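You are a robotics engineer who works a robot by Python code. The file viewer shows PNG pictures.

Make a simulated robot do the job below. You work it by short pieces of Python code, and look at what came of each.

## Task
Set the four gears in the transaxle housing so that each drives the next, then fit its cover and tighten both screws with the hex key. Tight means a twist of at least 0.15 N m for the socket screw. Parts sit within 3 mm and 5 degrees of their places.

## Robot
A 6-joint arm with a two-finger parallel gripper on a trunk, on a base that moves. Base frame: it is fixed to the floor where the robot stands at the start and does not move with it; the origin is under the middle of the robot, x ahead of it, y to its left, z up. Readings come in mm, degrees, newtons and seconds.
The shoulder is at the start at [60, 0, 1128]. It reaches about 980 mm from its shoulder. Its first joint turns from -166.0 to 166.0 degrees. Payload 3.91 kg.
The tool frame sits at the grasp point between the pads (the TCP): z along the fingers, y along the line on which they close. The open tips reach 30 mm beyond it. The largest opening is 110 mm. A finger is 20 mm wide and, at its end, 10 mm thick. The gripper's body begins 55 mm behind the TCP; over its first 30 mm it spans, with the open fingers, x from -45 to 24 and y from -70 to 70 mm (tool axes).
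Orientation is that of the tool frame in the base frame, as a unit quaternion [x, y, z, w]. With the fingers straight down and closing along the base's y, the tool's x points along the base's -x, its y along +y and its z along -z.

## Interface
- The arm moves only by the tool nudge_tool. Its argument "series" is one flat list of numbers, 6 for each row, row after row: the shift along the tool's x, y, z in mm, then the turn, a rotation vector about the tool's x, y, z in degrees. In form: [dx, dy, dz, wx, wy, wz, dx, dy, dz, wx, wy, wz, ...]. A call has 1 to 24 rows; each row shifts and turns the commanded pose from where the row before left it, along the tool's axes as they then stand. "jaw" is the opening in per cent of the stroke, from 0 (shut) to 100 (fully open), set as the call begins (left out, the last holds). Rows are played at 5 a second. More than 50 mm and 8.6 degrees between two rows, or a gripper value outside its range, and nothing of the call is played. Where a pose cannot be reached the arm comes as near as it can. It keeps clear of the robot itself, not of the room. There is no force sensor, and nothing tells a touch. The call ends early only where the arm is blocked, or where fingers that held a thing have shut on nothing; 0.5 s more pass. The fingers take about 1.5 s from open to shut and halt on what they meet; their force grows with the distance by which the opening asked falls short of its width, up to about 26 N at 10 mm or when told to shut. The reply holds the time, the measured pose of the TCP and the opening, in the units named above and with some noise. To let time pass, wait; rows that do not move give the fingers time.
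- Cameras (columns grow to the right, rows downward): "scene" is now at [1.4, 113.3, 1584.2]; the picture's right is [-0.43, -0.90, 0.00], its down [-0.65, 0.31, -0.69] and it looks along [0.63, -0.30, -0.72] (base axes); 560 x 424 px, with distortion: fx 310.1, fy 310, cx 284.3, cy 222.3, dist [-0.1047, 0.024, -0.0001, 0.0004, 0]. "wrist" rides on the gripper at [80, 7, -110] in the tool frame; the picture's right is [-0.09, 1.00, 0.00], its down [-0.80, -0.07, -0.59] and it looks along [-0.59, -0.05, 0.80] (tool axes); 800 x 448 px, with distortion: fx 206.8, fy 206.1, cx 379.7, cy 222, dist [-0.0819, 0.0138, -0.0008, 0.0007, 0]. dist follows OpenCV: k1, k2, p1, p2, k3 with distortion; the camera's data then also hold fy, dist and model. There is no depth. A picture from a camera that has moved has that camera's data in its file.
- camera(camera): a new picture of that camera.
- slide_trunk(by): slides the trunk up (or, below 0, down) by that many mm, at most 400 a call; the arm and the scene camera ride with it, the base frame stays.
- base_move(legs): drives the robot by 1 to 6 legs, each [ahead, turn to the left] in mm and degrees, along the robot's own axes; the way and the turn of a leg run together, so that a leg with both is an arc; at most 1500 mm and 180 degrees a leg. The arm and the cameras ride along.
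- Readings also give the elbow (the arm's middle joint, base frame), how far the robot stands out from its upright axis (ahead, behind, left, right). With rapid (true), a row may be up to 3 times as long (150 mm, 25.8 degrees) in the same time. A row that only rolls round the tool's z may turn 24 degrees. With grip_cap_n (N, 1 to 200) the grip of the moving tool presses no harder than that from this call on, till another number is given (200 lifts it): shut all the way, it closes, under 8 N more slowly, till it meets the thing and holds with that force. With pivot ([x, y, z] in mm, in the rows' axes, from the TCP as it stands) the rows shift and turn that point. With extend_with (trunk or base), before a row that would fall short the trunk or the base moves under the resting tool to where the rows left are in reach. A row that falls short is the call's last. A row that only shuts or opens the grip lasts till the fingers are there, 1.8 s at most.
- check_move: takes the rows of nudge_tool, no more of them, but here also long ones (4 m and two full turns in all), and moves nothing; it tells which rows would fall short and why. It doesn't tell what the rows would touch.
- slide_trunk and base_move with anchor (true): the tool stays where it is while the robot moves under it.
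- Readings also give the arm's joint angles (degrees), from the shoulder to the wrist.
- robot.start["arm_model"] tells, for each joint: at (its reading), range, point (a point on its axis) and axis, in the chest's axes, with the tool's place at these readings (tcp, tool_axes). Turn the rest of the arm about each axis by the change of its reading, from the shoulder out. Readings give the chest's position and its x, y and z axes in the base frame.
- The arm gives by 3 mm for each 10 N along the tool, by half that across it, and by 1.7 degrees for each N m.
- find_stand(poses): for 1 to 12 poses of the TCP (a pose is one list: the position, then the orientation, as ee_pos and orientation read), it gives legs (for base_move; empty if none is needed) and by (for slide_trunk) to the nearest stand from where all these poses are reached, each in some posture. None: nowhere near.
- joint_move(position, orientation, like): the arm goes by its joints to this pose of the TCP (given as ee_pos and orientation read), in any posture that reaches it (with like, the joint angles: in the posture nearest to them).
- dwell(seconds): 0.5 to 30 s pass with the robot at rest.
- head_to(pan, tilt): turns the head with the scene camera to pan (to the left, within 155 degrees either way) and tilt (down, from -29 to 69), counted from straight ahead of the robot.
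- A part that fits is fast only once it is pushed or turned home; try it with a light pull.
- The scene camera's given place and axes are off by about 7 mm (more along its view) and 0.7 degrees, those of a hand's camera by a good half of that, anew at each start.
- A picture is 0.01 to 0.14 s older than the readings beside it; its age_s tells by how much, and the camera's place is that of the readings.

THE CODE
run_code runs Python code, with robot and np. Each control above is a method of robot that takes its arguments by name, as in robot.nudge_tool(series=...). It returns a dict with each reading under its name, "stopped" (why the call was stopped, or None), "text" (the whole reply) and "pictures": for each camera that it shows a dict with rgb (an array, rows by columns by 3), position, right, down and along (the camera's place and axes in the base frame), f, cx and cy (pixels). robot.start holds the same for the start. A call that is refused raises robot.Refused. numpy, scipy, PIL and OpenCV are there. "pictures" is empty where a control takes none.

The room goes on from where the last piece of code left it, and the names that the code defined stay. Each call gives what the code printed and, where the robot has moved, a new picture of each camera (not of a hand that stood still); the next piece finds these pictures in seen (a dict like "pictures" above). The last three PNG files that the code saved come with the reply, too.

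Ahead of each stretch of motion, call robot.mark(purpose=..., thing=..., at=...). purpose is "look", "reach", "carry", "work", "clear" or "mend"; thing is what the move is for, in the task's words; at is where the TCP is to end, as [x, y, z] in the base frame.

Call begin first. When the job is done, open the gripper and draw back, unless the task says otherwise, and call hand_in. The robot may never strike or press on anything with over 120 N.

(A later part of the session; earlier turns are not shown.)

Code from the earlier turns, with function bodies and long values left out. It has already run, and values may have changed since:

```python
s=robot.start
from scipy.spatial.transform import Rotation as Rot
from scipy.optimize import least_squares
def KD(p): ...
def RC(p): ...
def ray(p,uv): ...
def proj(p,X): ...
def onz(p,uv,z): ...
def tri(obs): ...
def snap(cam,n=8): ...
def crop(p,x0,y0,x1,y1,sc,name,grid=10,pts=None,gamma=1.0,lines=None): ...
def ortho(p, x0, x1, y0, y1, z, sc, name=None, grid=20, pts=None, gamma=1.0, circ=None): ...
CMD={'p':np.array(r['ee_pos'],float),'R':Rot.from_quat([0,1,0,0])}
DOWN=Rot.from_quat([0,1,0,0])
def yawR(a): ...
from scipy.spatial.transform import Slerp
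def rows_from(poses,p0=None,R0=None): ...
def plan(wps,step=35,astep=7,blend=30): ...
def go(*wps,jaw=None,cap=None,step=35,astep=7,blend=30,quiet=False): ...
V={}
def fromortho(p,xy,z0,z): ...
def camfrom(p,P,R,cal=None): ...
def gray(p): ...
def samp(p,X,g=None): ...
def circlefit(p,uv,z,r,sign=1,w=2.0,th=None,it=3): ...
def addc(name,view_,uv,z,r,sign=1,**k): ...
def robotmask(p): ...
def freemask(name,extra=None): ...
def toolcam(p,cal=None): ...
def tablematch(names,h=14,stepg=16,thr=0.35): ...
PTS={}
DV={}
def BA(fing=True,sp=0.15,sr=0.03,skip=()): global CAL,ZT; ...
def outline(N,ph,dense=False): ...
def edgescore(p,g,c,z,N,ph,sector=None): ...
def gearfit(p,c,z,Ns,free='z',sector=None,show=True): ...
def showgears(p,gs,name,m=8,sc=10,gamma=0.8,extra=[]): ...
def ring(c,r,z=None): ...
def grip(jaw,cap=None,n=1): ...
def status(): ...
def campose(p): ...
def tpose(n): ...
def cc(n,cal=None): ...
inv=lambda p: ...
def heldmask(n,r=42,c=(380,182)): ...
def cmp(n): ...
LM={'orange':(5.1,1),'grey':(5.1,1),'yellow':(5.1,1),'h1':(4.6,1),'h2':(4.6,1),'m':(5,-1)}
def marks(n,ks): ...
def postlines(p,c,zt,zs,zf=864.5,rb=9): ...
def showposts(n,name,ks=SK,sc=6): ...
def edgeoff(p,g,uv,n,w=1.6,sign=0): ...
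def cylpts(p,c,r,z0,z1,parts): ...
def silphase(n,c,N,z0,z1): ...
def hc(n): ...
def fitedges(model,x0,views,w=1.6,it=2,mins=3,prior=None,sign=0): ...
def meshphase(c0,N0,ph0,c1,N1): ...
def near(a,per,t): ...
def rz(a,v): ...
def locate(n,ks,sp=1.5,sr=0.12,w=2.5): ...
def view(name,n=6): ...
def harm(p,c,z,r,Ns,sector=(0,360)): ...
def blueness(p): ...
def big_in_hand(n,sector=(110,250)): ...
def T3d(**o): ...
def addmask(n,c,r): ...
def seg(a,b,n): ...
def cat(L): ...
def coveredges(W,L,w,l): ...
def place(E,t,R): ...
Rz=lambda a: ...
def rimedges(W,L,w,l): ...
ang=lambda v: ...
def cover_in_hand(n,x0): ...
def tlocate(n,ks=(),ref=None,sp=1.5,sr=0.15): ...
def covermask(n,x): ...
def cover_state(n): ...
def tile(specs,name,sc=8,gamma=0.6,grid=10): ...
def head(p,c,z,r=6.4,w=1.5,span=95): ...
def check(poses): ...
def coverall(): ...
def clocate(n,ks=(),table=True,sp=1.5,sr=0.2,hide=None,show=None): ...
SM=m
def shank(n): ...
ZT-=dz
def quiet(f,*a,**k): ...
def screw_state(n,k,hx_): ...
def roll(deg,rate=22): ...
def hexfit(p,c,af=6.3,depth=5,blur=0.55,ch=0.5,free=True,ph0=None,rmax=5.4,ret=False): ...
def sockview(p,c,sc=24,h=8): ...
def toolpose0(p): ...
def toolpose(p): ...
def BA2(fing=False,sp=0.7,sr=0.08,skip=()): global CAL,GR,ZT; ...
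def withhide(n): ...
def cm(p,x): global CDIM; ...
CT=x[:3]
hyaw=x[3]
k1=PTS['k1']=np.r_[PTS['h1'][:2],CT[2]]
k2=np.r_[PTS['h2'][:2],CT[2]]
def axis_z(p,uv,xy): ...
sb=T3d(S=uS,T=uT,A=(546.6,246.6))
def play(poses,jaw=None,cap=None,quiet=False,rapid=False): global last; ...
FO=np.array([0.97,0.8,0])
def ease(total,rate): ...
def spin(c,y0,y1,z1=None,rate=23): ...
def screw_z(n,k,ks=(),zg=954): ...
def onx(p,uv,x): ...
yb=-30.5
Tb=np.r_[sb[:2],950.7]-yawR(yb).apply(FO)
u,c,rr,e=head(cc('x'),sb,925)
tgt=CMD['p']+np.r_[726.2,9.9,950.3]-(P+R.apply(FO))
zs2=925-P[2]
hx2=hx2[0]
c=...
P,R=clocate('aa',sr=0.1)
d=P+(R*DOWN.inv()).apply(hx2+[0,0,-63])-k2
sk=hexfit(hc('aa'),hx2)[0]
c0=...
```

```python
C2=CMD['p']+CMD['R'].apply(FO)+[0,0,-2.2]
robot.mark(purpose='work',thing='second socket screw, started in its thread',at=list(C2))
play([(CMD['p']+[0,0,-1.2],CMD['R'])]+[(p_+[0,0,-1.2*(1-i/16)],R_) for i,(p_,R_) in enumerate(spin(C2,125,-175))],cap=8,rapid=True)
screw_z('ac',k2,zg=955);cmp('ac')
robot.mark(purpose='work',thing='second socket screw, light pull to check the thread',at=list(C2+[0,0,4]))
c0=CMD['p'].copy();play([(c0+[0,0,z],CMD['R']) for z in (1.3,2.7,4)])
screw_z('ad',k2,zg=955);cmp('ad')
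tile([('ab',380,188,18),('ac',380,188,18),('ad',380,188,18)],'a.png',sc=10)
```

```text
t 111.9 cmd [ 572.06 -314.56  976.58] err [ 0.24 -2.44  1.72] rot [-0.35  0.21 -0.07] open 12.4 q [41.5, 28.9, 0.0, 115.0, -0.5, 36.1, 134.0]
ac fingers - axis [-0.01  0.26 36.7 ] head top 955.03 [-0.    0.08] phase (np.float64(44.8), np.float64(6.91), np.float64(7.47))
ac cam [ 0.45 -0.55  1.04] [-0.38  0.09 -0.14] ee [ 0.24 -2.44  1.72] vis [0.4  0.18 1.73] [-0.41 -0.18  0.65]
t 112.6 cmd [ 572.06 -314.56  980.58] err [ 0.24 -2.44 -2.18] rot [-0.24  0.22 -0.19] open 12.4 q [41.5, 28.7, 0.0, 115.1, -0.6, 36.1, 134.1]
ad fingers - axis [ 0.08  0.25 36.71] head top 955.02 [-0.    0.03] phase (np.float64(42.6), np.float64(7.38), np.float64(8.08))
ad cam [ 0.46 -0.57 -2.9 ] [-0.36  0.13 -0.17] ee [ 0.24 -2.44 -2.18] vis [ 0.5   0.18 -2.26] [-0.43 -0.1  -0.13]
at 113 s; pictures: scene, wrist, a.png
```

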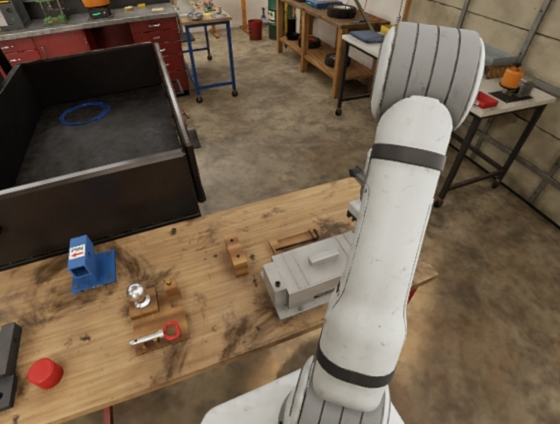

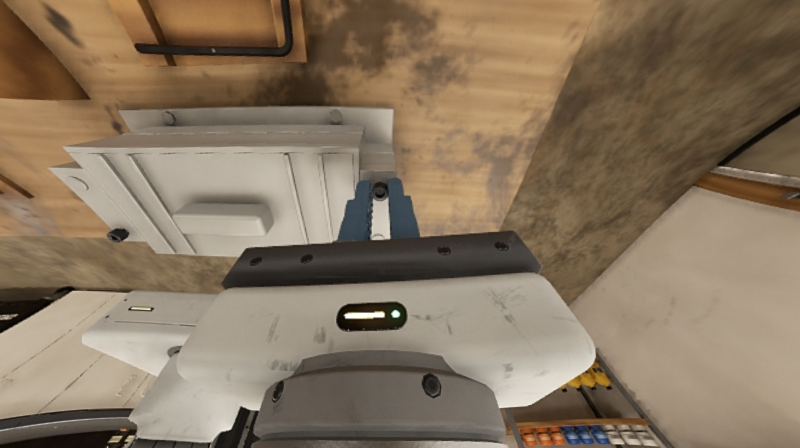

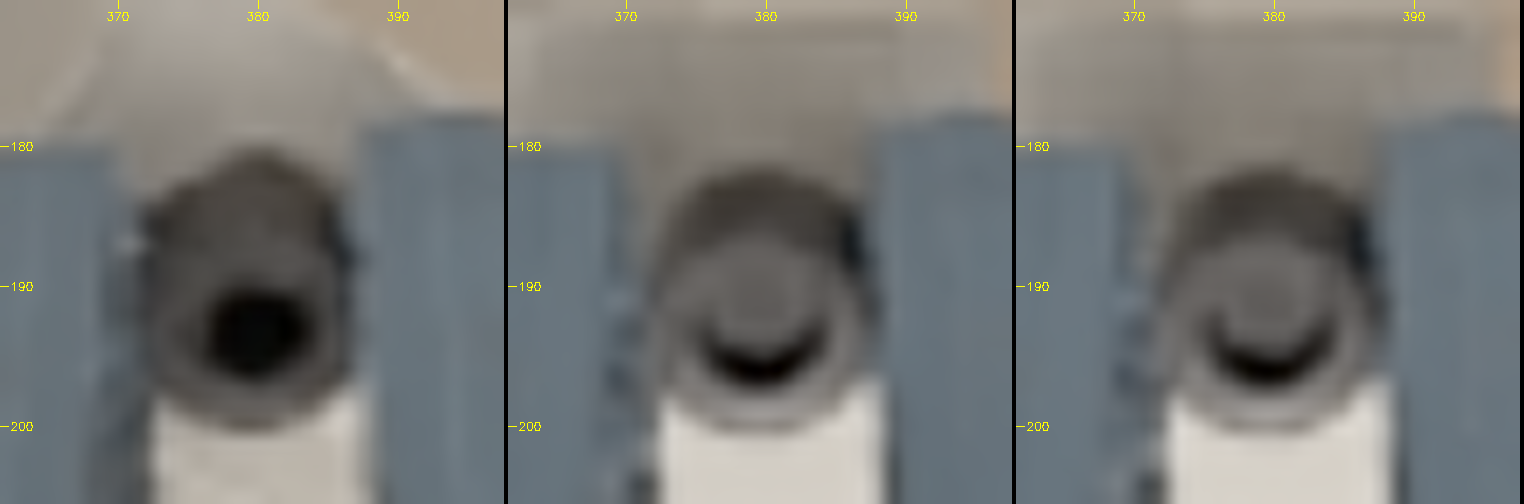

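```python
C2=np.r_[k2[:2]+[-0.2,0.2],976.3]
robot.mark(purpose='work',thing='second socket screw, run down by hand',at=list(C2))
grip(20)
play(spin(C2,-175,125),rapid=True)
screw_z('ae',k2,zg=955)
grip(0,cap=8)
play(spin(C2+[0,0,-0.8],125,-175),rapid=True)
robot.mark(purpose='clear',thing='second socket screw',at=[573,-315,1010])
grip(24,cap=200)
screw_z('af',k2,zg=954)
tile([('ae',380,188,18),('af',380,188,18),('af',118,236,14)],'a.png',sc=10)
ortho(cc('af'),645,700,-270,-90,873,8,'b.png',grid=10,gamma=0.6);ortho(cc('s'),645,725,-270,-90,873,8,'c.png',grid=10,gamma=0.6);
```

```text
t 113.7 cmd [ 572.06 -314.56  980.58] err [ 0.54 -0.54  1.02] rot [ 0.23 -0.1   0.27] open 22.1 q [41.7, 28.5, 0.0, 115.0, 0.3, 36.5, 132.7]
t 117.1 cmd [ 573.41 -313.88  976.3 ] err [ 0.89 -0.12  0.3 ] rot [-0.2   0.36  0.59] open 22.1 q [41.3, 29.1, 0.0, 114.9, -0.4, 36.2, -166.3]
ae fingers - axis [ 0.96  1.37 34.58] head top 954.12 [-0.16 -0.1 ] phase (np.float64(40.5), np.float64(3.33), np.float64(4.74))
t 118.5 cmd [ 573.41 -313.88  976.3 ] err [-0.91 -0.72 -0.3 ] rot [-0.21 -0.15 -0.18] open 12.3 q [41.5, 29.0, 0.0, 115.3, -0.2, 35.6, -166.2]
t 121.8 cmd [ 572.27 -314.43  975.5 ] err [-0.87 -0.27 -1.5 ] rot [-0.34 -0.01 -0.19] open 12.0 q [41.4, 29.1, 0.0, 115.2, -0.7, 35.7, 134.4]
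t 122.4 cmd [ 572.27 -314.43  975.5 ] err [0.83 1.33 0.4 ] rot [0.11 0.   0.16] open 26.3 q [41.5, 29.0, 0.0, 115.3, 0.1, 35.8, 133.3]
af fingers - axis [-0.16  2.86 34.89] head top 953.64 [-0.01  0.36] phase (np.float64(50.7), np.float64(6.14), np.float64(7.41))
at 122 s; pictures: scene, wrist, a.png, b.png, c.png
```

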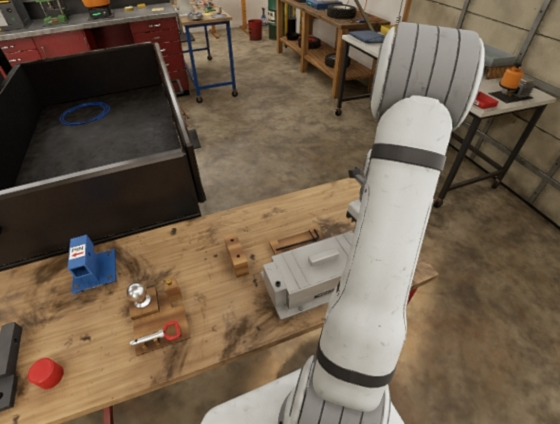

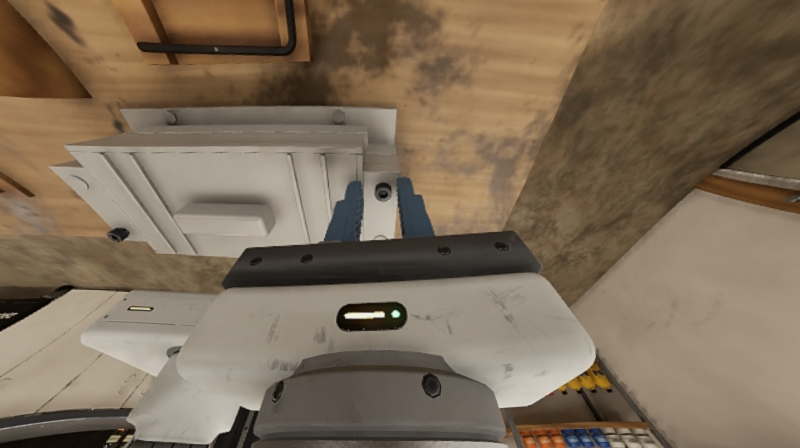

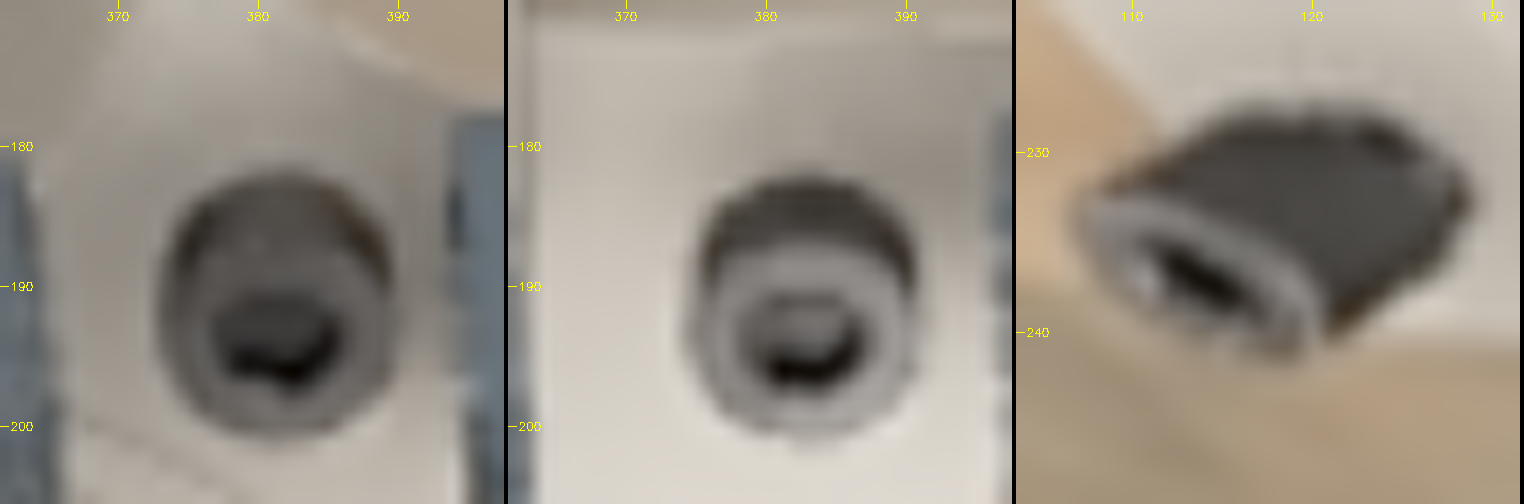

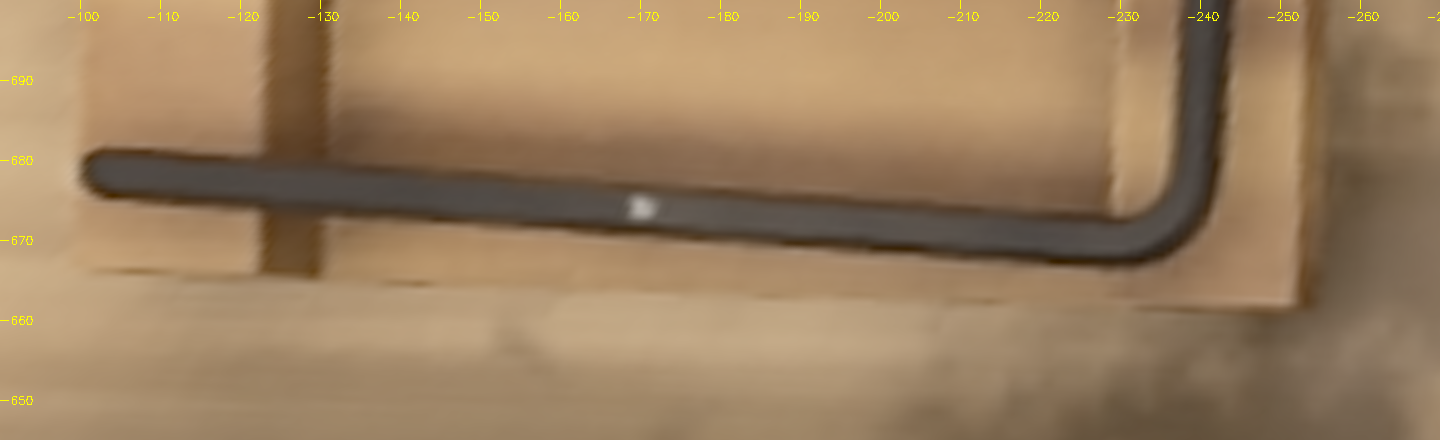

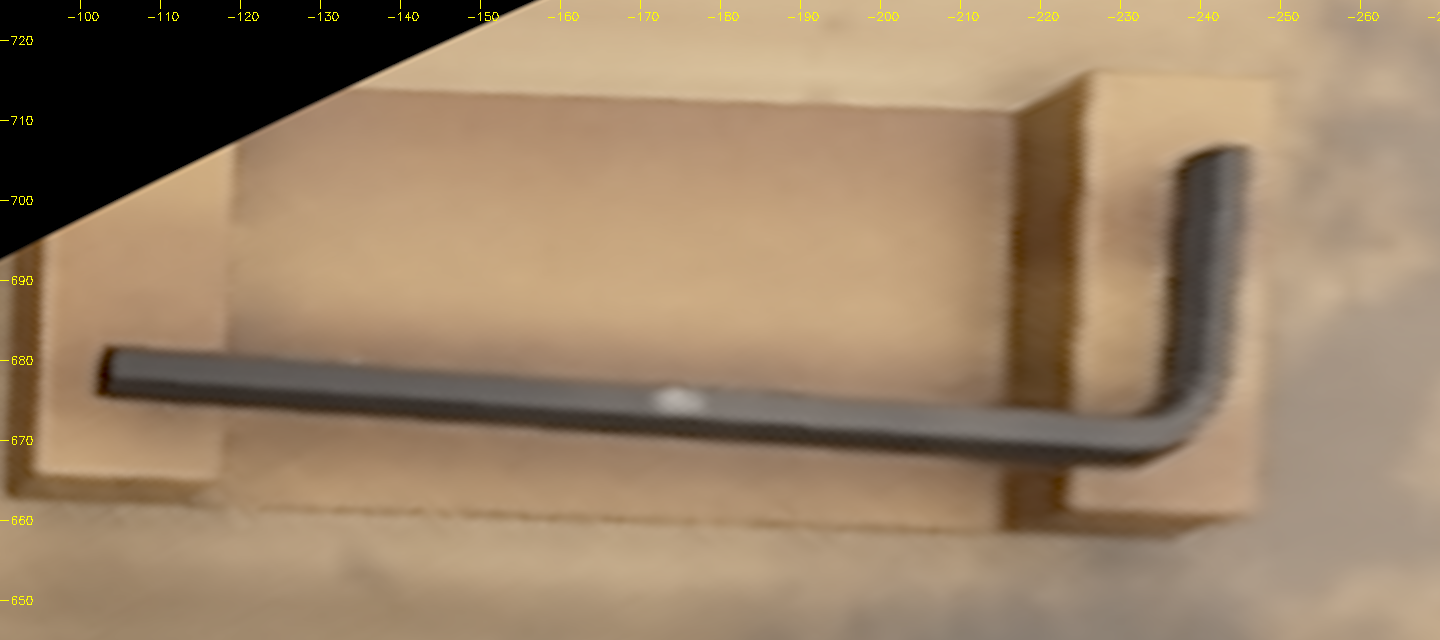

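```python
KT=np.array([678.3,-102.3,873.]);KC=np.array([669.3,-239.2,873.]);Lk=(KT-KC)/np.linalg.norm(KT-KC);Nk=np.array([0,0,1.]);Sk=np.cross(Lk,Nk);KL=137.2
def keygrasp(tip,L,S,a=40,lean=6,s=90,z0=29.5):
    N=np.cross(S,L);a=np.radians(a);l=np.radians(lean);N2=N*np.cos(l)+S*np.sin(l)
    z=-N2*np.cos(a)+L*np.sin(a);x=L*np.cos(a)+N2*np.sin(a);R=Rot.from_matrix(np.c_[x,np.cross(z,x),z])
    return tip-L*s-R.apply(FO+[0,0,z0]),R
def boxpts(x0,x1,y0,y1,z0,z1,n=6):
    return np.array(np.meshgrid(np.linspace(x0,x1,n),np.linspace(y0,y1,n),np.linspace(z0,z1,n))).reshape(3,-1).T
HAND={'fing':boxpts(-10,10,-24,24,-55,33),'rail':boxpts(-45,24,-55,55,-85,-55,8),'body':boxpts(-50,45,-58,58,-200,-85,8),'cam':boxpts(55,102,-35,50,-140,-92)}
OBST={'cover':(CT[:2],hyaw,59.5,118.5,857,944),'lugs':(CT[:2],hyaw,42,148,857,942),'handle':(CT[:2],hyaw,10,40,857,962),'s1':(k1[:2],0,6.5,6.5,857,954),'s2':(k2[:2],0,6.5,6.5,857,954),
      'block':((696.5,10.8),-1.9,55,18,857,917),'misc':((680,260),0,120,130,857,960)}
def clear(poses,parts=None):
    out={}
    for i,(P_,R_) in enumerate(poses):
        for hn,pts in (parts or HAND).items():
            X=R_.apply(pts)+P_
            for on,(c,a,hx_,hy_,z0,z1) in OBST.items():
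                q=Rz(-a).apply(X-np.r_[c,(z0+z1)/2]);dd=np.abs(q)-[hx_,hy_,(z1-z0)/2];d_=(np.linalg.norm(np.maximum(dd,0),axis=1)+np.minimum(dd.max(1),0)).min()
                if d_<out.get((hn,on),(1e9,))[0]: out[(hn,on)]=(round(float(d_),1),i)
    print(sorted([(v,k) for k,v in out.items() if v[0]<30]))
PG,RG=keygrasp(KT,Lk,Sk);print(PG,RG.as_quat())
R0=CMD['R'];sl=Slerp([0,1],Rot.concatenate([R0,RG]))
pl=plan([(CMD['p']+[2,1,32],sl(0.06)),(PG+[0,-12,85],sl(0.85)),(PG+[0,0,28],RG)],step=40,astep=8.2,blend=25);print(len(pl))
clear(pl+[(PG,RG)])
bh=PTS['bh'].copy();print(bh,circlefit(cc('x'),proj(cc('x'),bh)[0],917,4.5),circlefit(cc('y'),proj(cc('y'),bh)[0],917,4.5))
az=lambda a:np.array([np.cos(np.radians(a)),np.sin(np.radians(a)),0])
PB,RB=keygrasp(bh+[0,0,6],np.array([0,0,-1.]),az(66))
clear([(PB,RB),(PB-[0,0,60],RB)])
check(pl[1::2]+[(PG,RG),(PG+[0,0,100],RG),(PB+[0,0,30],RB),(PB-[0,0,60],RB),(PB+[-40,20,0],RB),(np.r_[bh[:2],1060],yawR(70)),(np.r_[k1[:2],1125],yawR(150)),(np.r_[k1[:2],1095],yawR(150)),(np.r_[k1[:2],1095],yawR(0)),(np.r_[k1[:2],1095],yawR(-170))])
```

```text
[ 672.6  -211.87  894.94] [ 0.7   0.63  0.22 -0.27]
13
[((5.2, 0), ('fing', 's2')), ((7.3, 13), ('body', 'cover')), ((8.9, 12), ('rail', 'cover')), ((15.6, 0), ('fing', 'cover')), ((17.0, 0), ('fing', 'lugs')), ((24.8, 13), ('body', 'lugs')), ((26.4, 12), ('rail', 'lugs'))]
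[666.57  11.72 916.55] (array([334.71, 119.44]), array([666.34,  11.68, 917.  ]), np.float64(4.880041262973939), np.float64(0.10236224355229773)) (array([328.58, 119.85]), array([666.64,  11.04, 917.  ]), np.float64(4.991279705101582), np.float64(0.09978058208109397))
[((0.6, 1), ('cam', 'misc')), ((26.4, 1), ('fing', 'block'))]
would fall short: row 11, 12 (row 11: joint 3 at its end (1 is at the shoulder); short by 34.0 mm and 0.0 degrees; another posture of the arm reaches the last pose; with extend_with the robot looks for a place from which the rows are in reach)
at 122 s; pictures: scene, wrist
```

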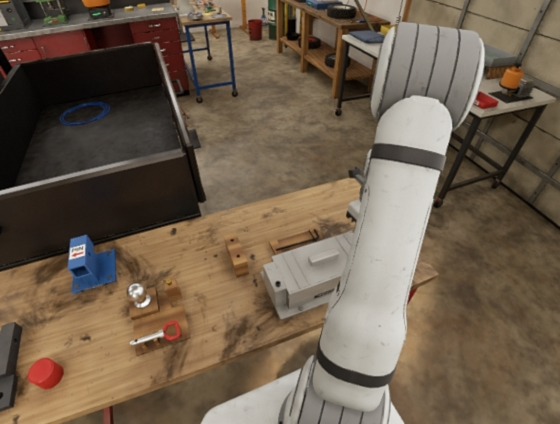

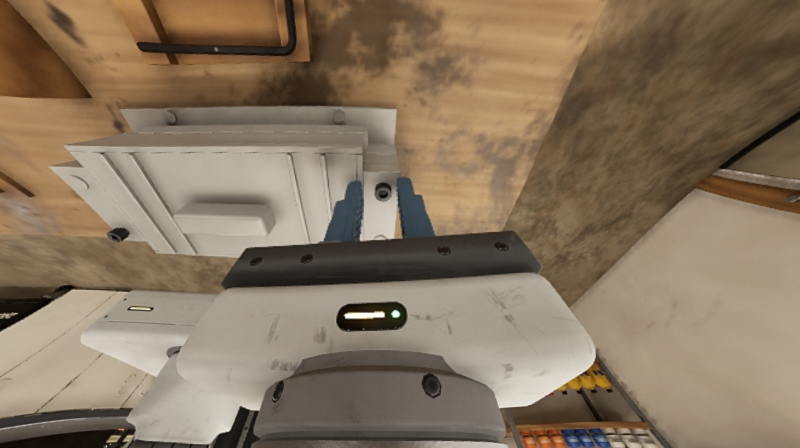

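```python
AM=s['arm_model'];JI=[0,1,3,4,5,6]
def fk(q,chest=None):
    chest=np.array([158,-0.8,1127.3]) if chest is None else chest
    P_=np.array(AM['tcp'],float);R_=Rot.from_matrix(np.array(AM['tool_axes']).T)
    for j,v in list(zip(JI,q))[::-1]:
        Q=Rot.from_rotvec(np.radians(v-AM['at'][j])*np.array(AM['axis'][j]));o=np.array(AM['point'][j]);P_=Q.apply(P_-o)+o;R_=Q*R_
    return P_+chest,R_
def ikpath(poses,q=None):
    q=np.array(last['joint angles'])[JI] if q is None else q;out=[]
    for P_,R_ in poses:
        def F(x): a,b=fk(x);return np.r_[a-P_,200*(b*R_.inv()).as_rotvec()]
        q=least_squares(F,q).x;out.append(q)
    return np.array(out)
def planfrom(P_,R_,wps,**k):
    sv=dict(CMD);CMD.update(p=np.array(P_,float),R=R_);o=plan(wps,**k);CMD.update(sv);return o
T3d(h=(569,217),A=(748,186),l=(170,188));T3d(h=(622,236),l=(148,214))
bh2=np.array([726.3,9.9,917.])
PB,RB=keygrasp(bh2+[0,0,6],np.array([0,0,-1.]),az(66))
q=ikpath(pl+[(PG,RG)]);print(q[[0,6,-1]])
sl2=Slerp([0,1],Rot.concatenate([RG,RB]))
pl2=planfrom(PG,RG,[(PG+[0,0,45],RG),(PG+[10,25,135],sl2(0.3)),(PB+[-3,-10,25],sl2(0.96)),(PB,RB)],step=35,astep=7.5,blend=25);print(len(pl2))
print(ikpath(pl2+[(PB-[0,0,60],RB),(PB+[-30,12,-30],RB)],q[-1])[::2])
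keypts=RG.inv().apply(np.vstack([KT-Lk*np.linspace(0,KL,15)[:,None],KC+Sk*37])-PG)
clear(pl2+[(PB-[0,0,60],RB)]);clear(pl2,{'key':keypts})
```

```text
[651.03 193.1  928.52] [array([-0.9,  2.5]), array([-2.1,  0.1]), array([2.1, 1.5])]
[654.62 271.7  927.34] [array([-3. ,  0.8]), array([0.8, 1.6])]
[[ 41.97  27.26 114.77   2.24  38.16 128.86]
 [ 40.3   33.79 106.51  26.71  53.33  73.86]
 [ 36.62  52.75  93.94  32.94  65.91  36.75]]
18
[[  36.62   51.05   94.34   32.64   67.     37.52]
 [  34.75   43.2    97.76   29.58   65.13   37.48]
 [  30.96   34.5   102.87   24.29   57.27   35.39]
 [  26.09   26.83  108.56   18.48   47.82   34.76]
 [  18.48   21.34  116.2    10.68   34.42   38.41]
 [  10.01   17.42  122.71   -7.7    22.51   53.49]
 [   0.95   15.4   127.94  -50.03   17.16   92.99]
 [  -8.18   15.48  131.78  -89.75   23.81  129.88]
 [ -14.85   19.15  134.11 -108.18   33.97  146.28]
 [ -15.76   30.57  134.69 -122.76   40.74  163.78]]
[((-1.5, 18), ('cam', 'misc')), ((8.9, 0), ('rail', 'cover')), ((9.0, 0), ('body', 'cover')), ((25.8, 0), ('body', 'lugs')), ((26.4, 0), ('rail', 'lugs')), ((26.8, 18), ('fing', 'block'))]
[((6.0, 17), ('key', 'block'))]
at 122 s; pictures: none, as the robot has not moved
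```

```python
OBST['misc']=((650,240),0,50,65,857,945);OBST['blue']=((810,370),0,70,80,857,990)
PB,RB=keygrasp(bh2+[0,0,6],np.array([0,0,-1.]),az(16))
sl2=Slerp([0,1],Rot.concatenate([RG,RB]))
pl2=planfrom(PG,RG,[(PG+[0,0,45],RG),(PG+[10,25,135],sl2(0.3)),(PB+[-3,-10,25],sl2(0.96)),(PB,RB)],step=35,astep=7.5,blend=25);print(len(pl2))
qq=ikpath(pl2+[(PB-[0,0,60],RB),(PB+[-5,30,-30],RB)],q[-1]);print(qq[::3],qq[-2:])
clear(pl2+[(PB-[0,0,60],RB)])
robot.mark(purpose='reach',thing='hex key',at=list(PG))
play(pl)
view('ag');P,R=tlocate('ag',sp=3,sr=0.3)
print('grip point in key frame (S,L,N)',np.array([Sk,Lk,Nk])@(P+R.apply(FO+[0,0,29.5])-KT))
crop(V['ag'],280,20,480,250,5,'a.png',gamma=0.7,lines=[proj(cc('ag'),np.vstack([KT+(KC-KT)*np.linspace(0,1,10)[:,None],KC+Sk*37]))])
```

```text
16
[[ 36.62  51.08  94.34  32.65  66.98  37.5 ]
 [ 31.61  37.62 100.47  23.96  60.53  46.41]
 [ 20.19  26.52 107.6    5.56  48.65  65.77]
 [  3.02  23.31 112.6  -23.62  44.06 100.24]
 [-13.59  27.05 111.13 -46.94  56.3  128.01]
 [-21.42  34.46 108.24 -55.8   65.21 139.13]] [[-21.42  41.1  108.4  -58.67  61.52 145.52]
 [-24.71  38.36 107.07 -54.68  65.24 142.81]]
[((8.8, 0), ('body', 'cover')), ((8.9, 0), ('rail', 'cover')), ((13.1, 16), ('cam', 'misc')), ((25.7, 0), ('body', 'lugs')), ((26.4, 0), ('rail', 'lugs')), ((26.8, 16), ('fing', 'block'))]
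t 125.4 cmd [ 672.6  -211.87  922.94] err [-0.1  -0.13  1.56] rot [ 0.05 -0.1  -0.13] open 26.3 q [36.7, 49.8, 0.0, 94.3, 32.5, 68.2, 38.2]
100 pts rms px 0.12 sd [0.15 0.16 0.21 0.07 0.06 0.04]
ag cam [0.52 0.53 0.53] [ 0.11 -0.15 -0.05] ee [-0.1  -0.13  1.56] vis [ 0.31 -0.9   0.96] [-0.02 -0.02 -0.23]
grip point in key frame (S,L,N) [  0.45 -90.87  28.95]
at 125 s; pictures: scene, wrist, a.png
```

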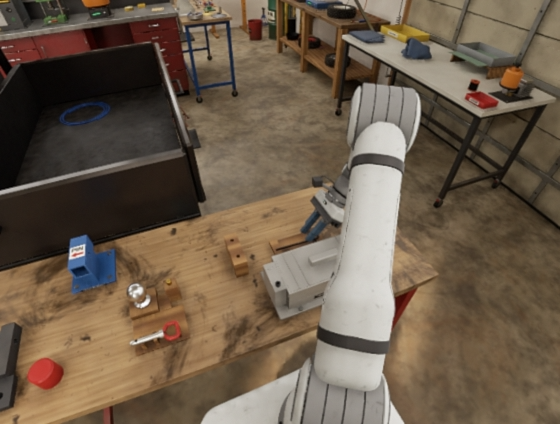

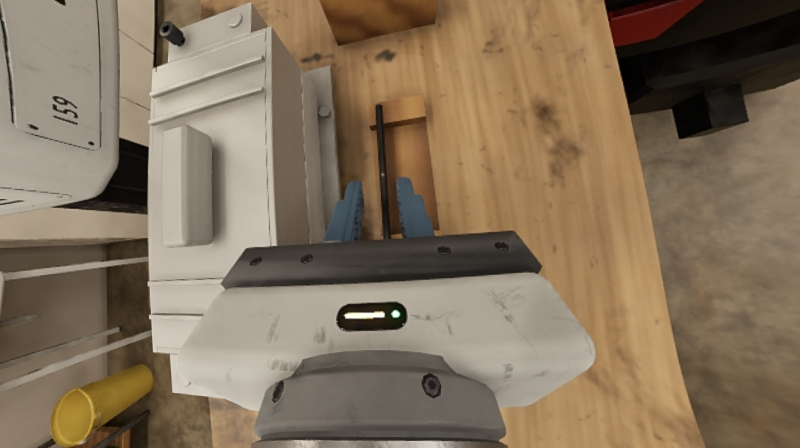

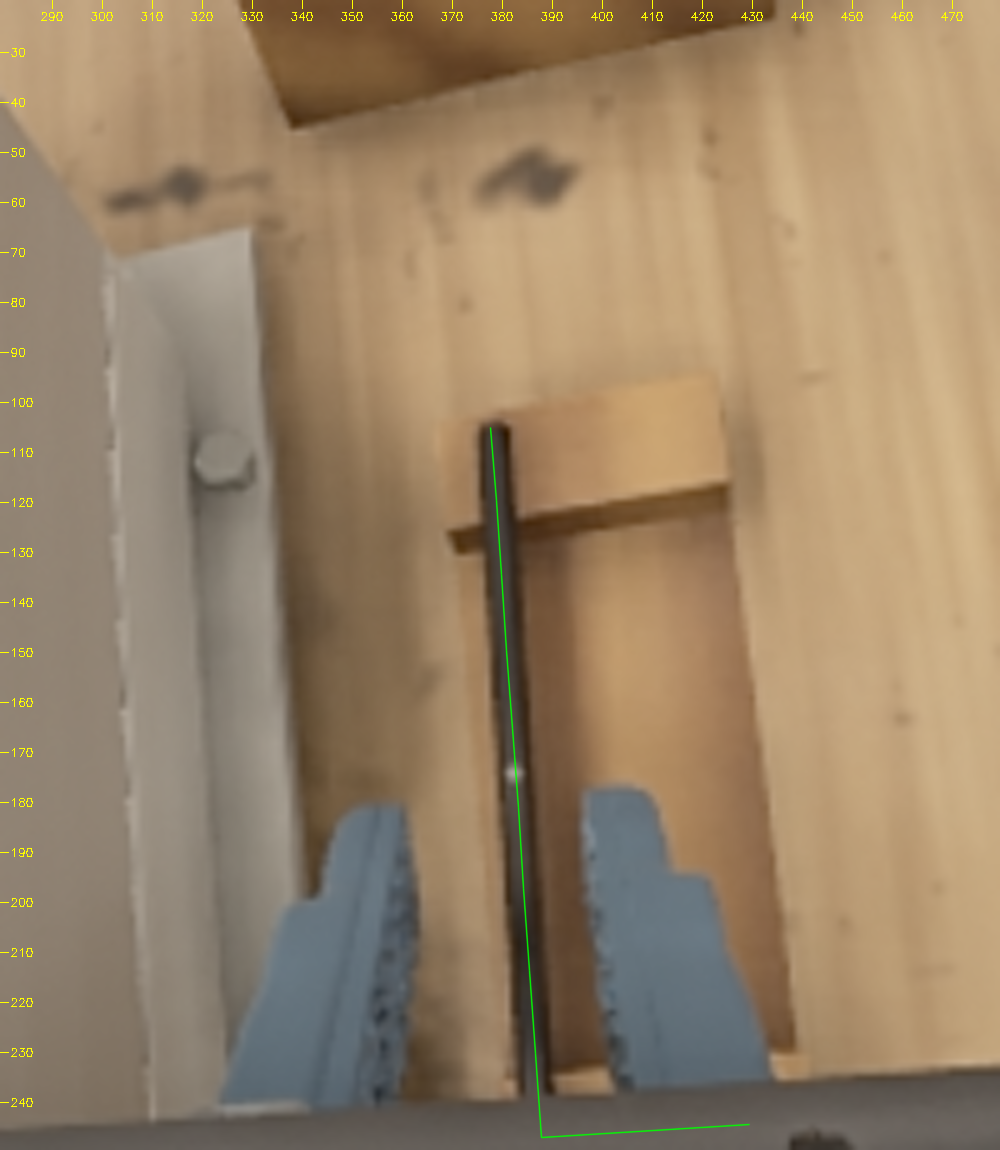

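```python
go((PG+[-0.4,0,-0.6],RG),step=12,jaw=15)
view('ah');P,R=tlocate('ah',sp=3,sr=0.3)
print('grip point in key frame (S,L,N)',np.array([Sk,Lk,Nk])@(P+R.apply(FO+[0,0,29.5])-KT))
grip(0)
view('ai');P,R=tlocate('ai',sp=3,sr=0.3)
print('grip point in key frame (S,L,N)',np.array([Sk,Lk,Nk])@(P+R.apply(FO+[0,0,29.5])-KT))
tipT=R.inv().apply(KT-P);LT=R.inv().apply(Lk);print(tipT,LT)
kl=lambda n:[proj(cc(n),np.vstack([KT+(KC-KT)*np.linspace(0,1,10)[:,None],KC+Sk*37]))]
tile([('ah',380,165,80,kl('ah')),('ai',380,165,80,kl('ai'))],'a.png',sc=16,gamma=0.7)
tile([('ag',172,34,22,[proj(cc('ag'),ring(k1,6.5,z)) for z in (953.4,945.4)])],'b.png',sc=16,gamma=0.7)
```

```text
t 126.4 cmd [ 672.2  -211.87  894.34] err [ 0.3  -0.63 -0.64] rot [ 0.05 -0.1  -0.13] open 16.3 q [36.7, 52.9, 0.0, 93.8, 33.1, 66.0, 36.7]
97 pts rms px 0.17 sd [0.08 0.09 0.13 0.03 0.04 0.03]
ah cam [0.58 0.98 1.06] [ 0.16 -0.08 -0.18] ee [ 0.3  -0.63 -0.64] vis [ 0.46 -1.17  0.86] [ 0.15 -0.08 -0.18]
grip point in key frame (S,L,N) [  0.23 -91.1    0.31]
t 127.2 cmd [ 672.2  -211.87  894.34] err [ 0.3  -0.53 -0.74] rot [ 0.05 -0.1  -0.13] open 5.5 q [36.7, 52.9, 0.0, 93.7, 33.1, 66.0, 36.7]
95 pts rms px 0.16 sd [0.08 0.09 0.13 0.03 0.04 0.03]
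ai cam [0.6  1.09 0.96] [ 0.16 -0.08 -0.18] ee [ 0.3  -0.53 -0.74] vis [ 0.27 -0.9  -0.13] [ 0.16 -0.08 -0.2 ]
grip point in key frame (S,L,N) [  0.03 -90.84  -0.67]
[70.79  0.42 87.61] [ 0.76 -0.    0.65]
at 127 s; pictures: scene, wrist, a.png, b.png
```

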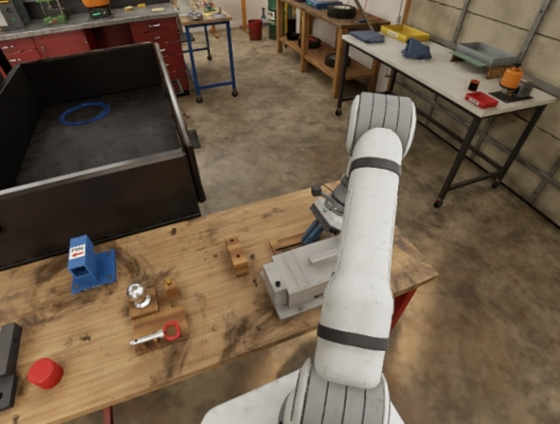

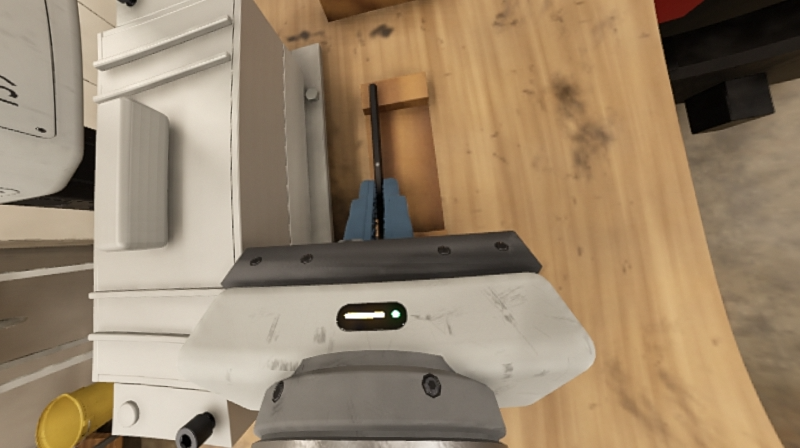

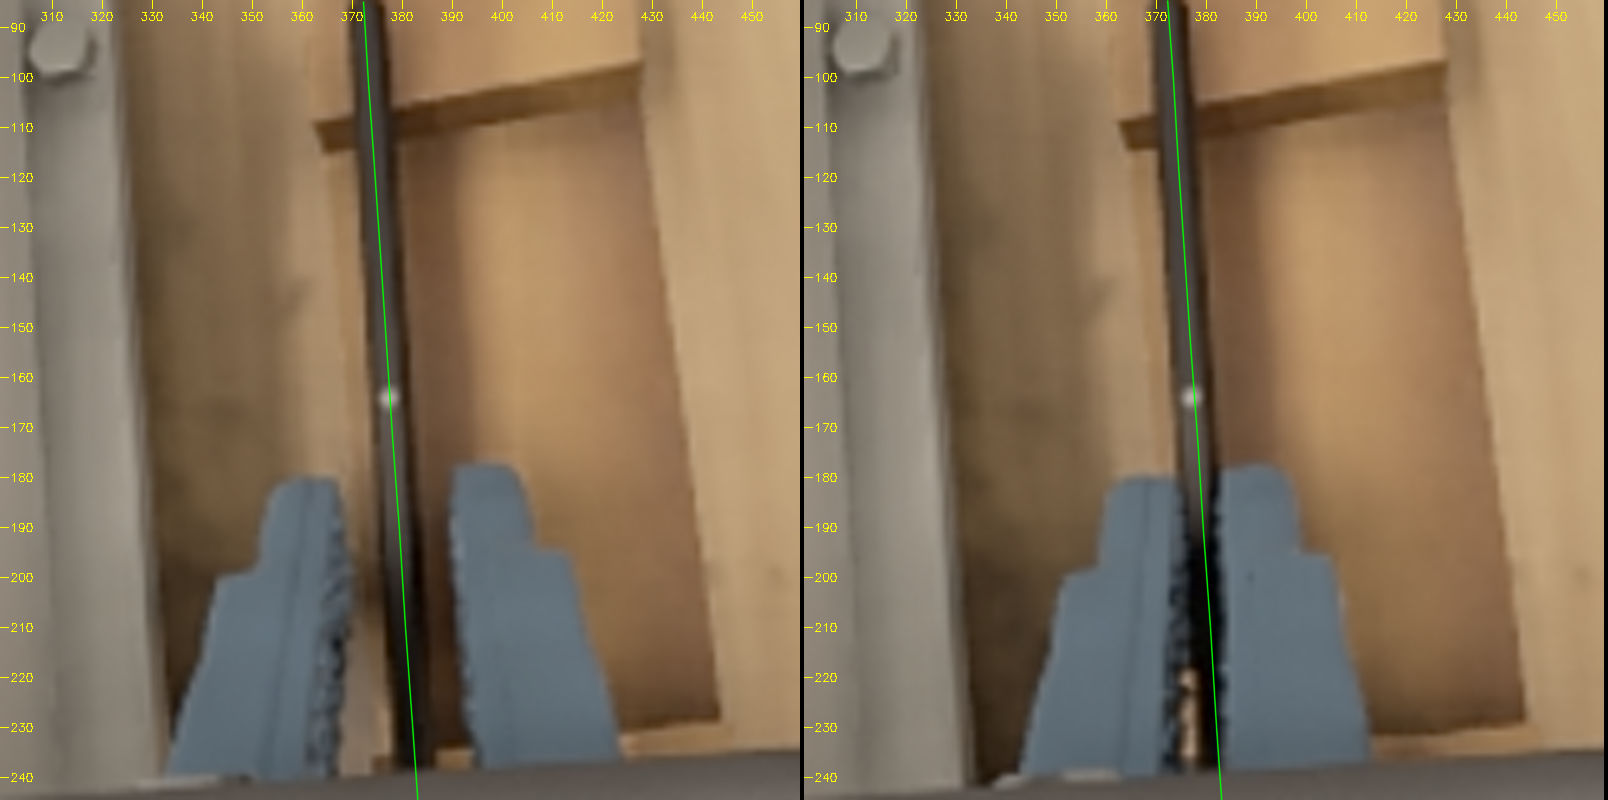

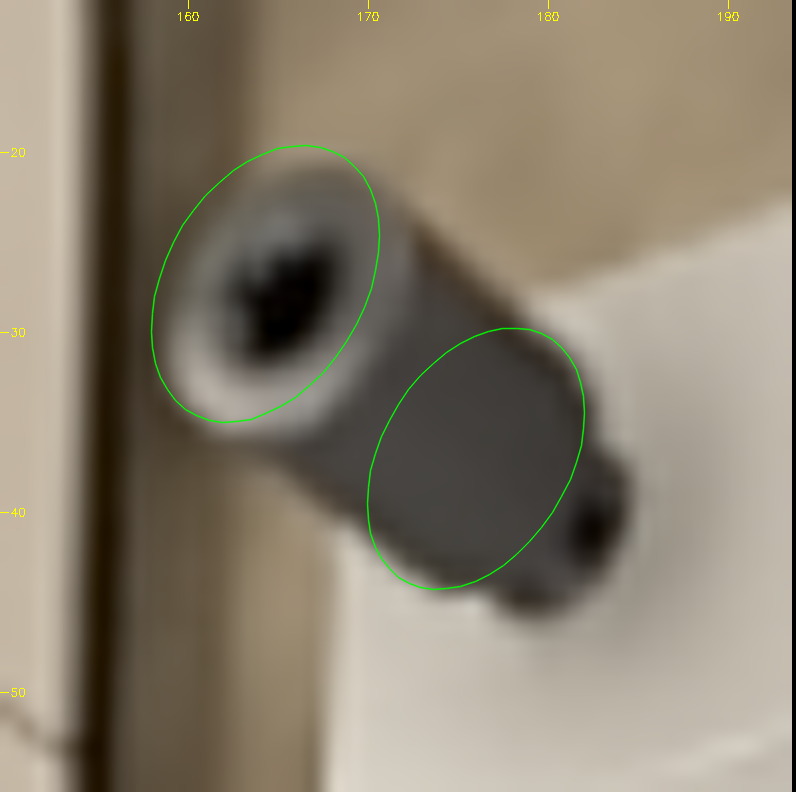

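```python
tipT=np.array([70.5,0.45,88.0]);PG0=CMD['p'].copy()
PB=bh2+[0,0,8]-RB.apply(tipT)
robot.mark(purpose='carry',thing='hex key, stood upright in the screw block to take it by its bend',at=list(PB-[0,0,60]))
go((PG+[0,0,45],RG),(PG+[10,25,135],sl2(0.3)),(PB+[-3,-10,25],sl2(0.96)),(PB,RB),step=35,astep=7.5,blend=25)
view('aj');m=np.zeros((448,800),np.uint8);m[75:245,364:392]=1;KM=V['aj']['mask']=m
PTS['bh2']=bh2;PTS['bh']=np.array([666.45,11.6,917.]);LM['bh']=LM['bh2']=(4.9,1)
P,R=tlocate('aj',['bh'],sp=3,sr=0.3);print('tip-hole',P+R.apply(tipT)-bh2,R.apply(LT))
def keyring(n,t=None,L=None,r=3.3):
    t=tipT if t is None else t;L=LT if L is None else L
    a=np.cross(L,[0,1,0]);a/=np.linalg.norm(a);b=np.cross(L,a);th=np.linspace(0,2*np.pi,25)[:,None];return proj(toolcam(V[n]),t+r*(a*np.cos(th)+b*np.sin(th)))
tile([('ai',373,88,20,[keyring('ai')]),('aj',373,88,20,[keyring('aj'),proj(cc('aj'),ring(bh2,4.9))])],'a.png',sc=14,gamma=0.7)
SC=snap('scene',8);u=proj(SC,bh2+[0,0,80])[0].astype(int);crop(SC,u[0]-50,u[1]-45,u[0]+50,u[1]+45,9,'b.png')
```

```text
t 130.8 cmd [ 722.02   31.58 1035.57] err [ 0.28  0.52 -0.27] rot [ 0.04 -0.02  0.13] open 5.5 q [-21.4, 34.4, 0.0, 108.0, -56.0, 65.3, 138.9]
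2 pts rms px 0.04 sd [0.87 1.29 1.04 0.26 0.26 0.24]
aj cam [ 0.28  0.65 -1.95] [-0.12 -0.15  0.23] ee [ 0.28  0.52 -0.27] vis [-0.04  3.71 -1.36] [-0.11 -0.33  0.08]
tip-hole [0.63 3.51 6.71] [ 0.   -0.01 -1.  ]
at 131 s; pictures: scene, wrist, a.png, b.png
```

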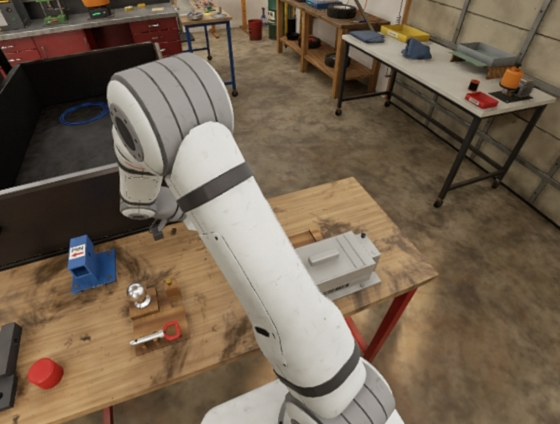

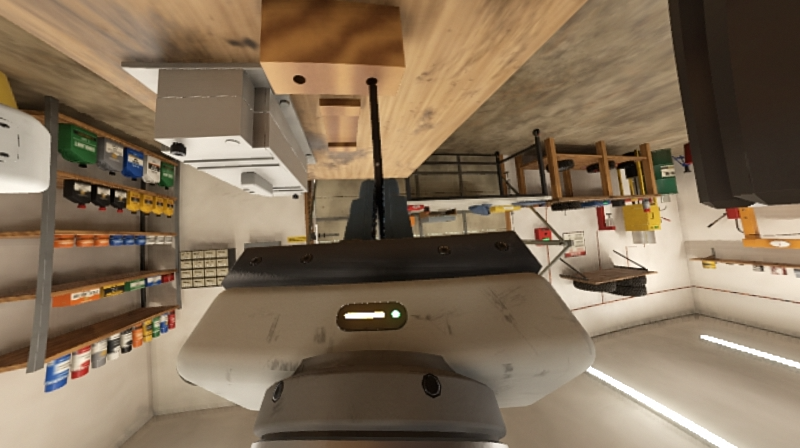

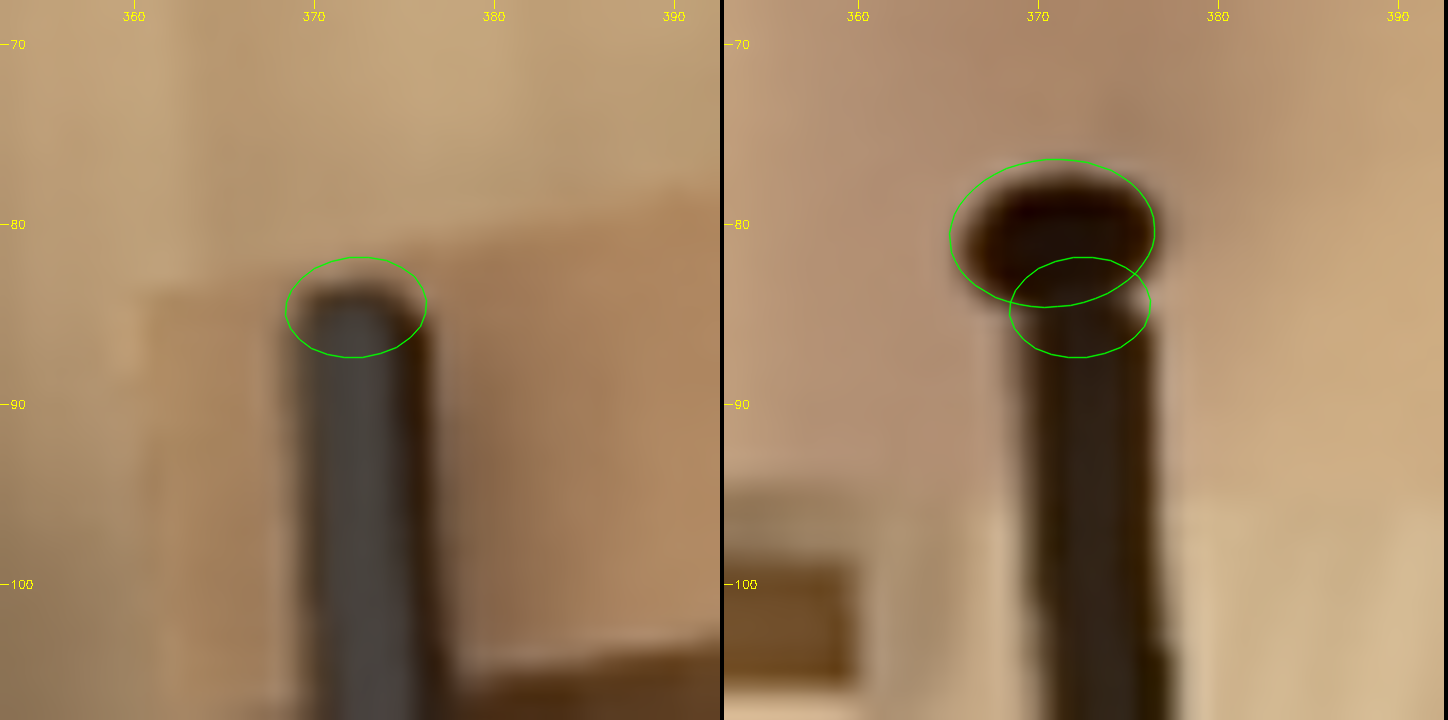

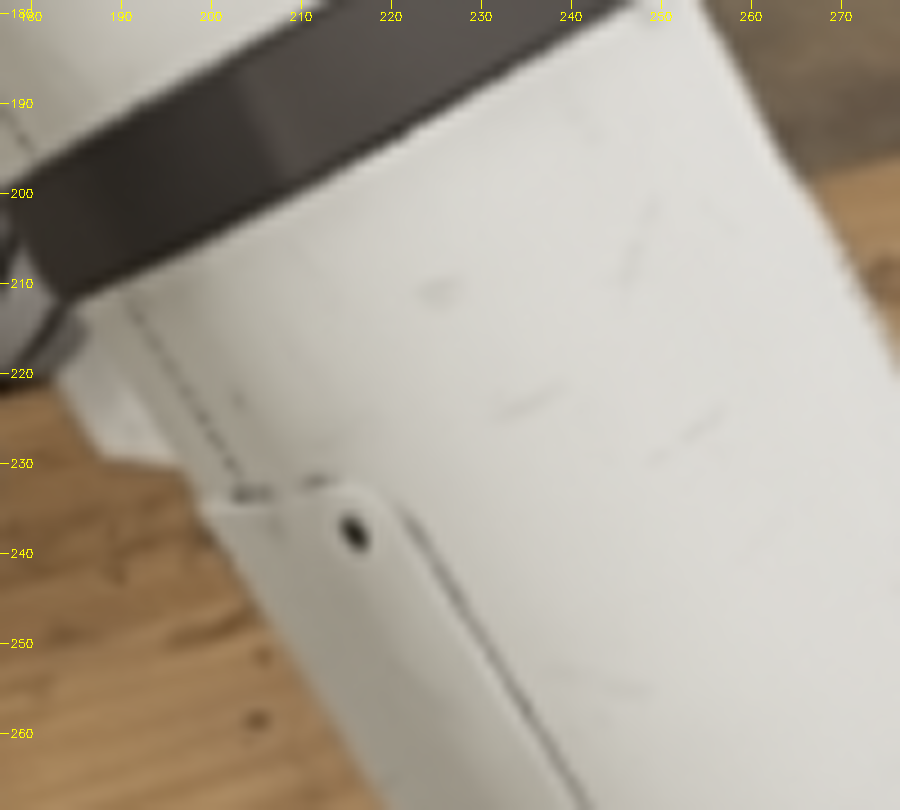

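```python
def blocktop(a,b): return cat([seg((-a,-b,0),(a,-b,0),24),seg((-a,b,0),(a,b,0),24),seg((-a,-b,0),(-a,b,0),10),seg((a,-b,0),(a,b,0),10)])
x,e,n_=fitedges(lambda p,x:place(blocktop(x[4],x[5]),x[:3],Rz(x[3])),[696.4,10.75,917,-1.7,55,18],{n:withhide(n) for n in ('x','y','h','k','l','m','S','T')},w=2.5,it=4,mins=4);print(x,e,n_);BLK=x
def elocate(n,E,ks=(),sp=3,sr=0.2,name=None,w0=3):
    XE,TE=E; g=gray(V[n]); m=robotmask(V[n])|V[n].get('mask',0); P,R=toolpose(V[n])
    for it in range(4):
        p=cc(n);X=[];U=[]
        for k in ks:
            th=None
            if isinstance(k,tuple): k,sp_=k;a=ang(p['position']-PTS[k]);th=np.arange(a-sp_,a+sp_+1,5)
            X.append(PTS[k]);U.append(circlefit(p,proj(p,PTS[k])[0],PTS[k][2],*LM[k],th=th)[0])
        X=np.array(X).reshape(-1,3);U=np.array(U).reshape(-1,2)
        uv=proj(p,XE); t=proj(p,XE+0.1*TE)-uv; nn=np.c_[t[:,1],-t[:,0]]; nn/=np.linalg.norm(nn,axis=1)[:,None]
        o,s_=edgeoff(p,g,uv,nn,w0 if it==0 else 1.5); cz=(XE-p['position'])@RC(p)
        ok=(s_>5)&(uv[:,0]>3)&(uv[:,0]<796)&(uv[:,1]>3)&(uv[:,1]<444)&(cz[:,2]>0.4*np.linalg.norm(cz,axis=1)); ok&=m[np.clip(uv[:,1],0,447).astype(int),np.clip(uv[:,0],0,799).astype(int)]==0; ee=uv+nn*o[:,None]
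        def F(e):
            c=camfrom(V[n],P+e[:3],Rot.from_rotvec(np.radians(e[3:]))*R)
            return np.r_[((proj(c,XE)-ee)*nn).sum(1)[ok]/0.3,((proj(c,X)-U)/0.15).ravel(),e[:3]/sp,e[3:]/sr]
        f=least_squares(F,np.zeros(6),loss='soft_l1',f_scale=1.); DV[n]=f.x
    print(ok.sum(),'edges med',np.median(abs(f.fun[:ok.sum()])*0.3).round(2),'pts',f.fun[ok.sum():-6]*0.15,'sd',np.sqrt(np.diag(np.linalg.inv(f.jac.T@f.jac))));cmp(n)
    if name: crop(V[n],100,0,440,210,5,name,pts=proj(cc(n),XE)[ok],grid=20)
    return tpose(n)
a_,b_=BLK[4:6];hb=ZT-BLK[2]
EB=cat([place(cat([blocktop(a_,b_),seg((-a_,b_,0),(-a_,b_,hb),12),seg((a_,b_,0),(a_,b_,hb),12),seg((-a_,b_,hb),(a_,b_,hb),12)]),BLK[:3],Rz(BLK[3])),place(coverall(),CT,Rz(hyaw))])
PTS['bh'][2]=PTS['bh2'][2]=BLK[2]
P,R=elocate('aj',EB,['bh',('bh2',110)],name='a.png');print('tip-hole',P+R.apply(tipT)-bh2,np.round(R.apply(LT),4)*57.3)
```

```text
[696.33  10.5  917.01  -1.57  54.95  17.97] 0.28138030483056503 311
254 edges med 0.21 pts [ 0.4  -0.15  0.12 -0.3 ] sd [0.14 0.16 0.12 0.04 0.05 0.04]
aj cam [ 0.28  0.65 -1.95] [-0.12 -0.15  0.23] ee [ 0.28  0.52 -0.27] vis [-0.05  3.64 -1.92] [-0.2  -0.07  0.31]
tip-hole [0.2  3.28 6.15] [ -0.07  -0.42 -57.3 ]
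at 131 s; pictures: a.png
```

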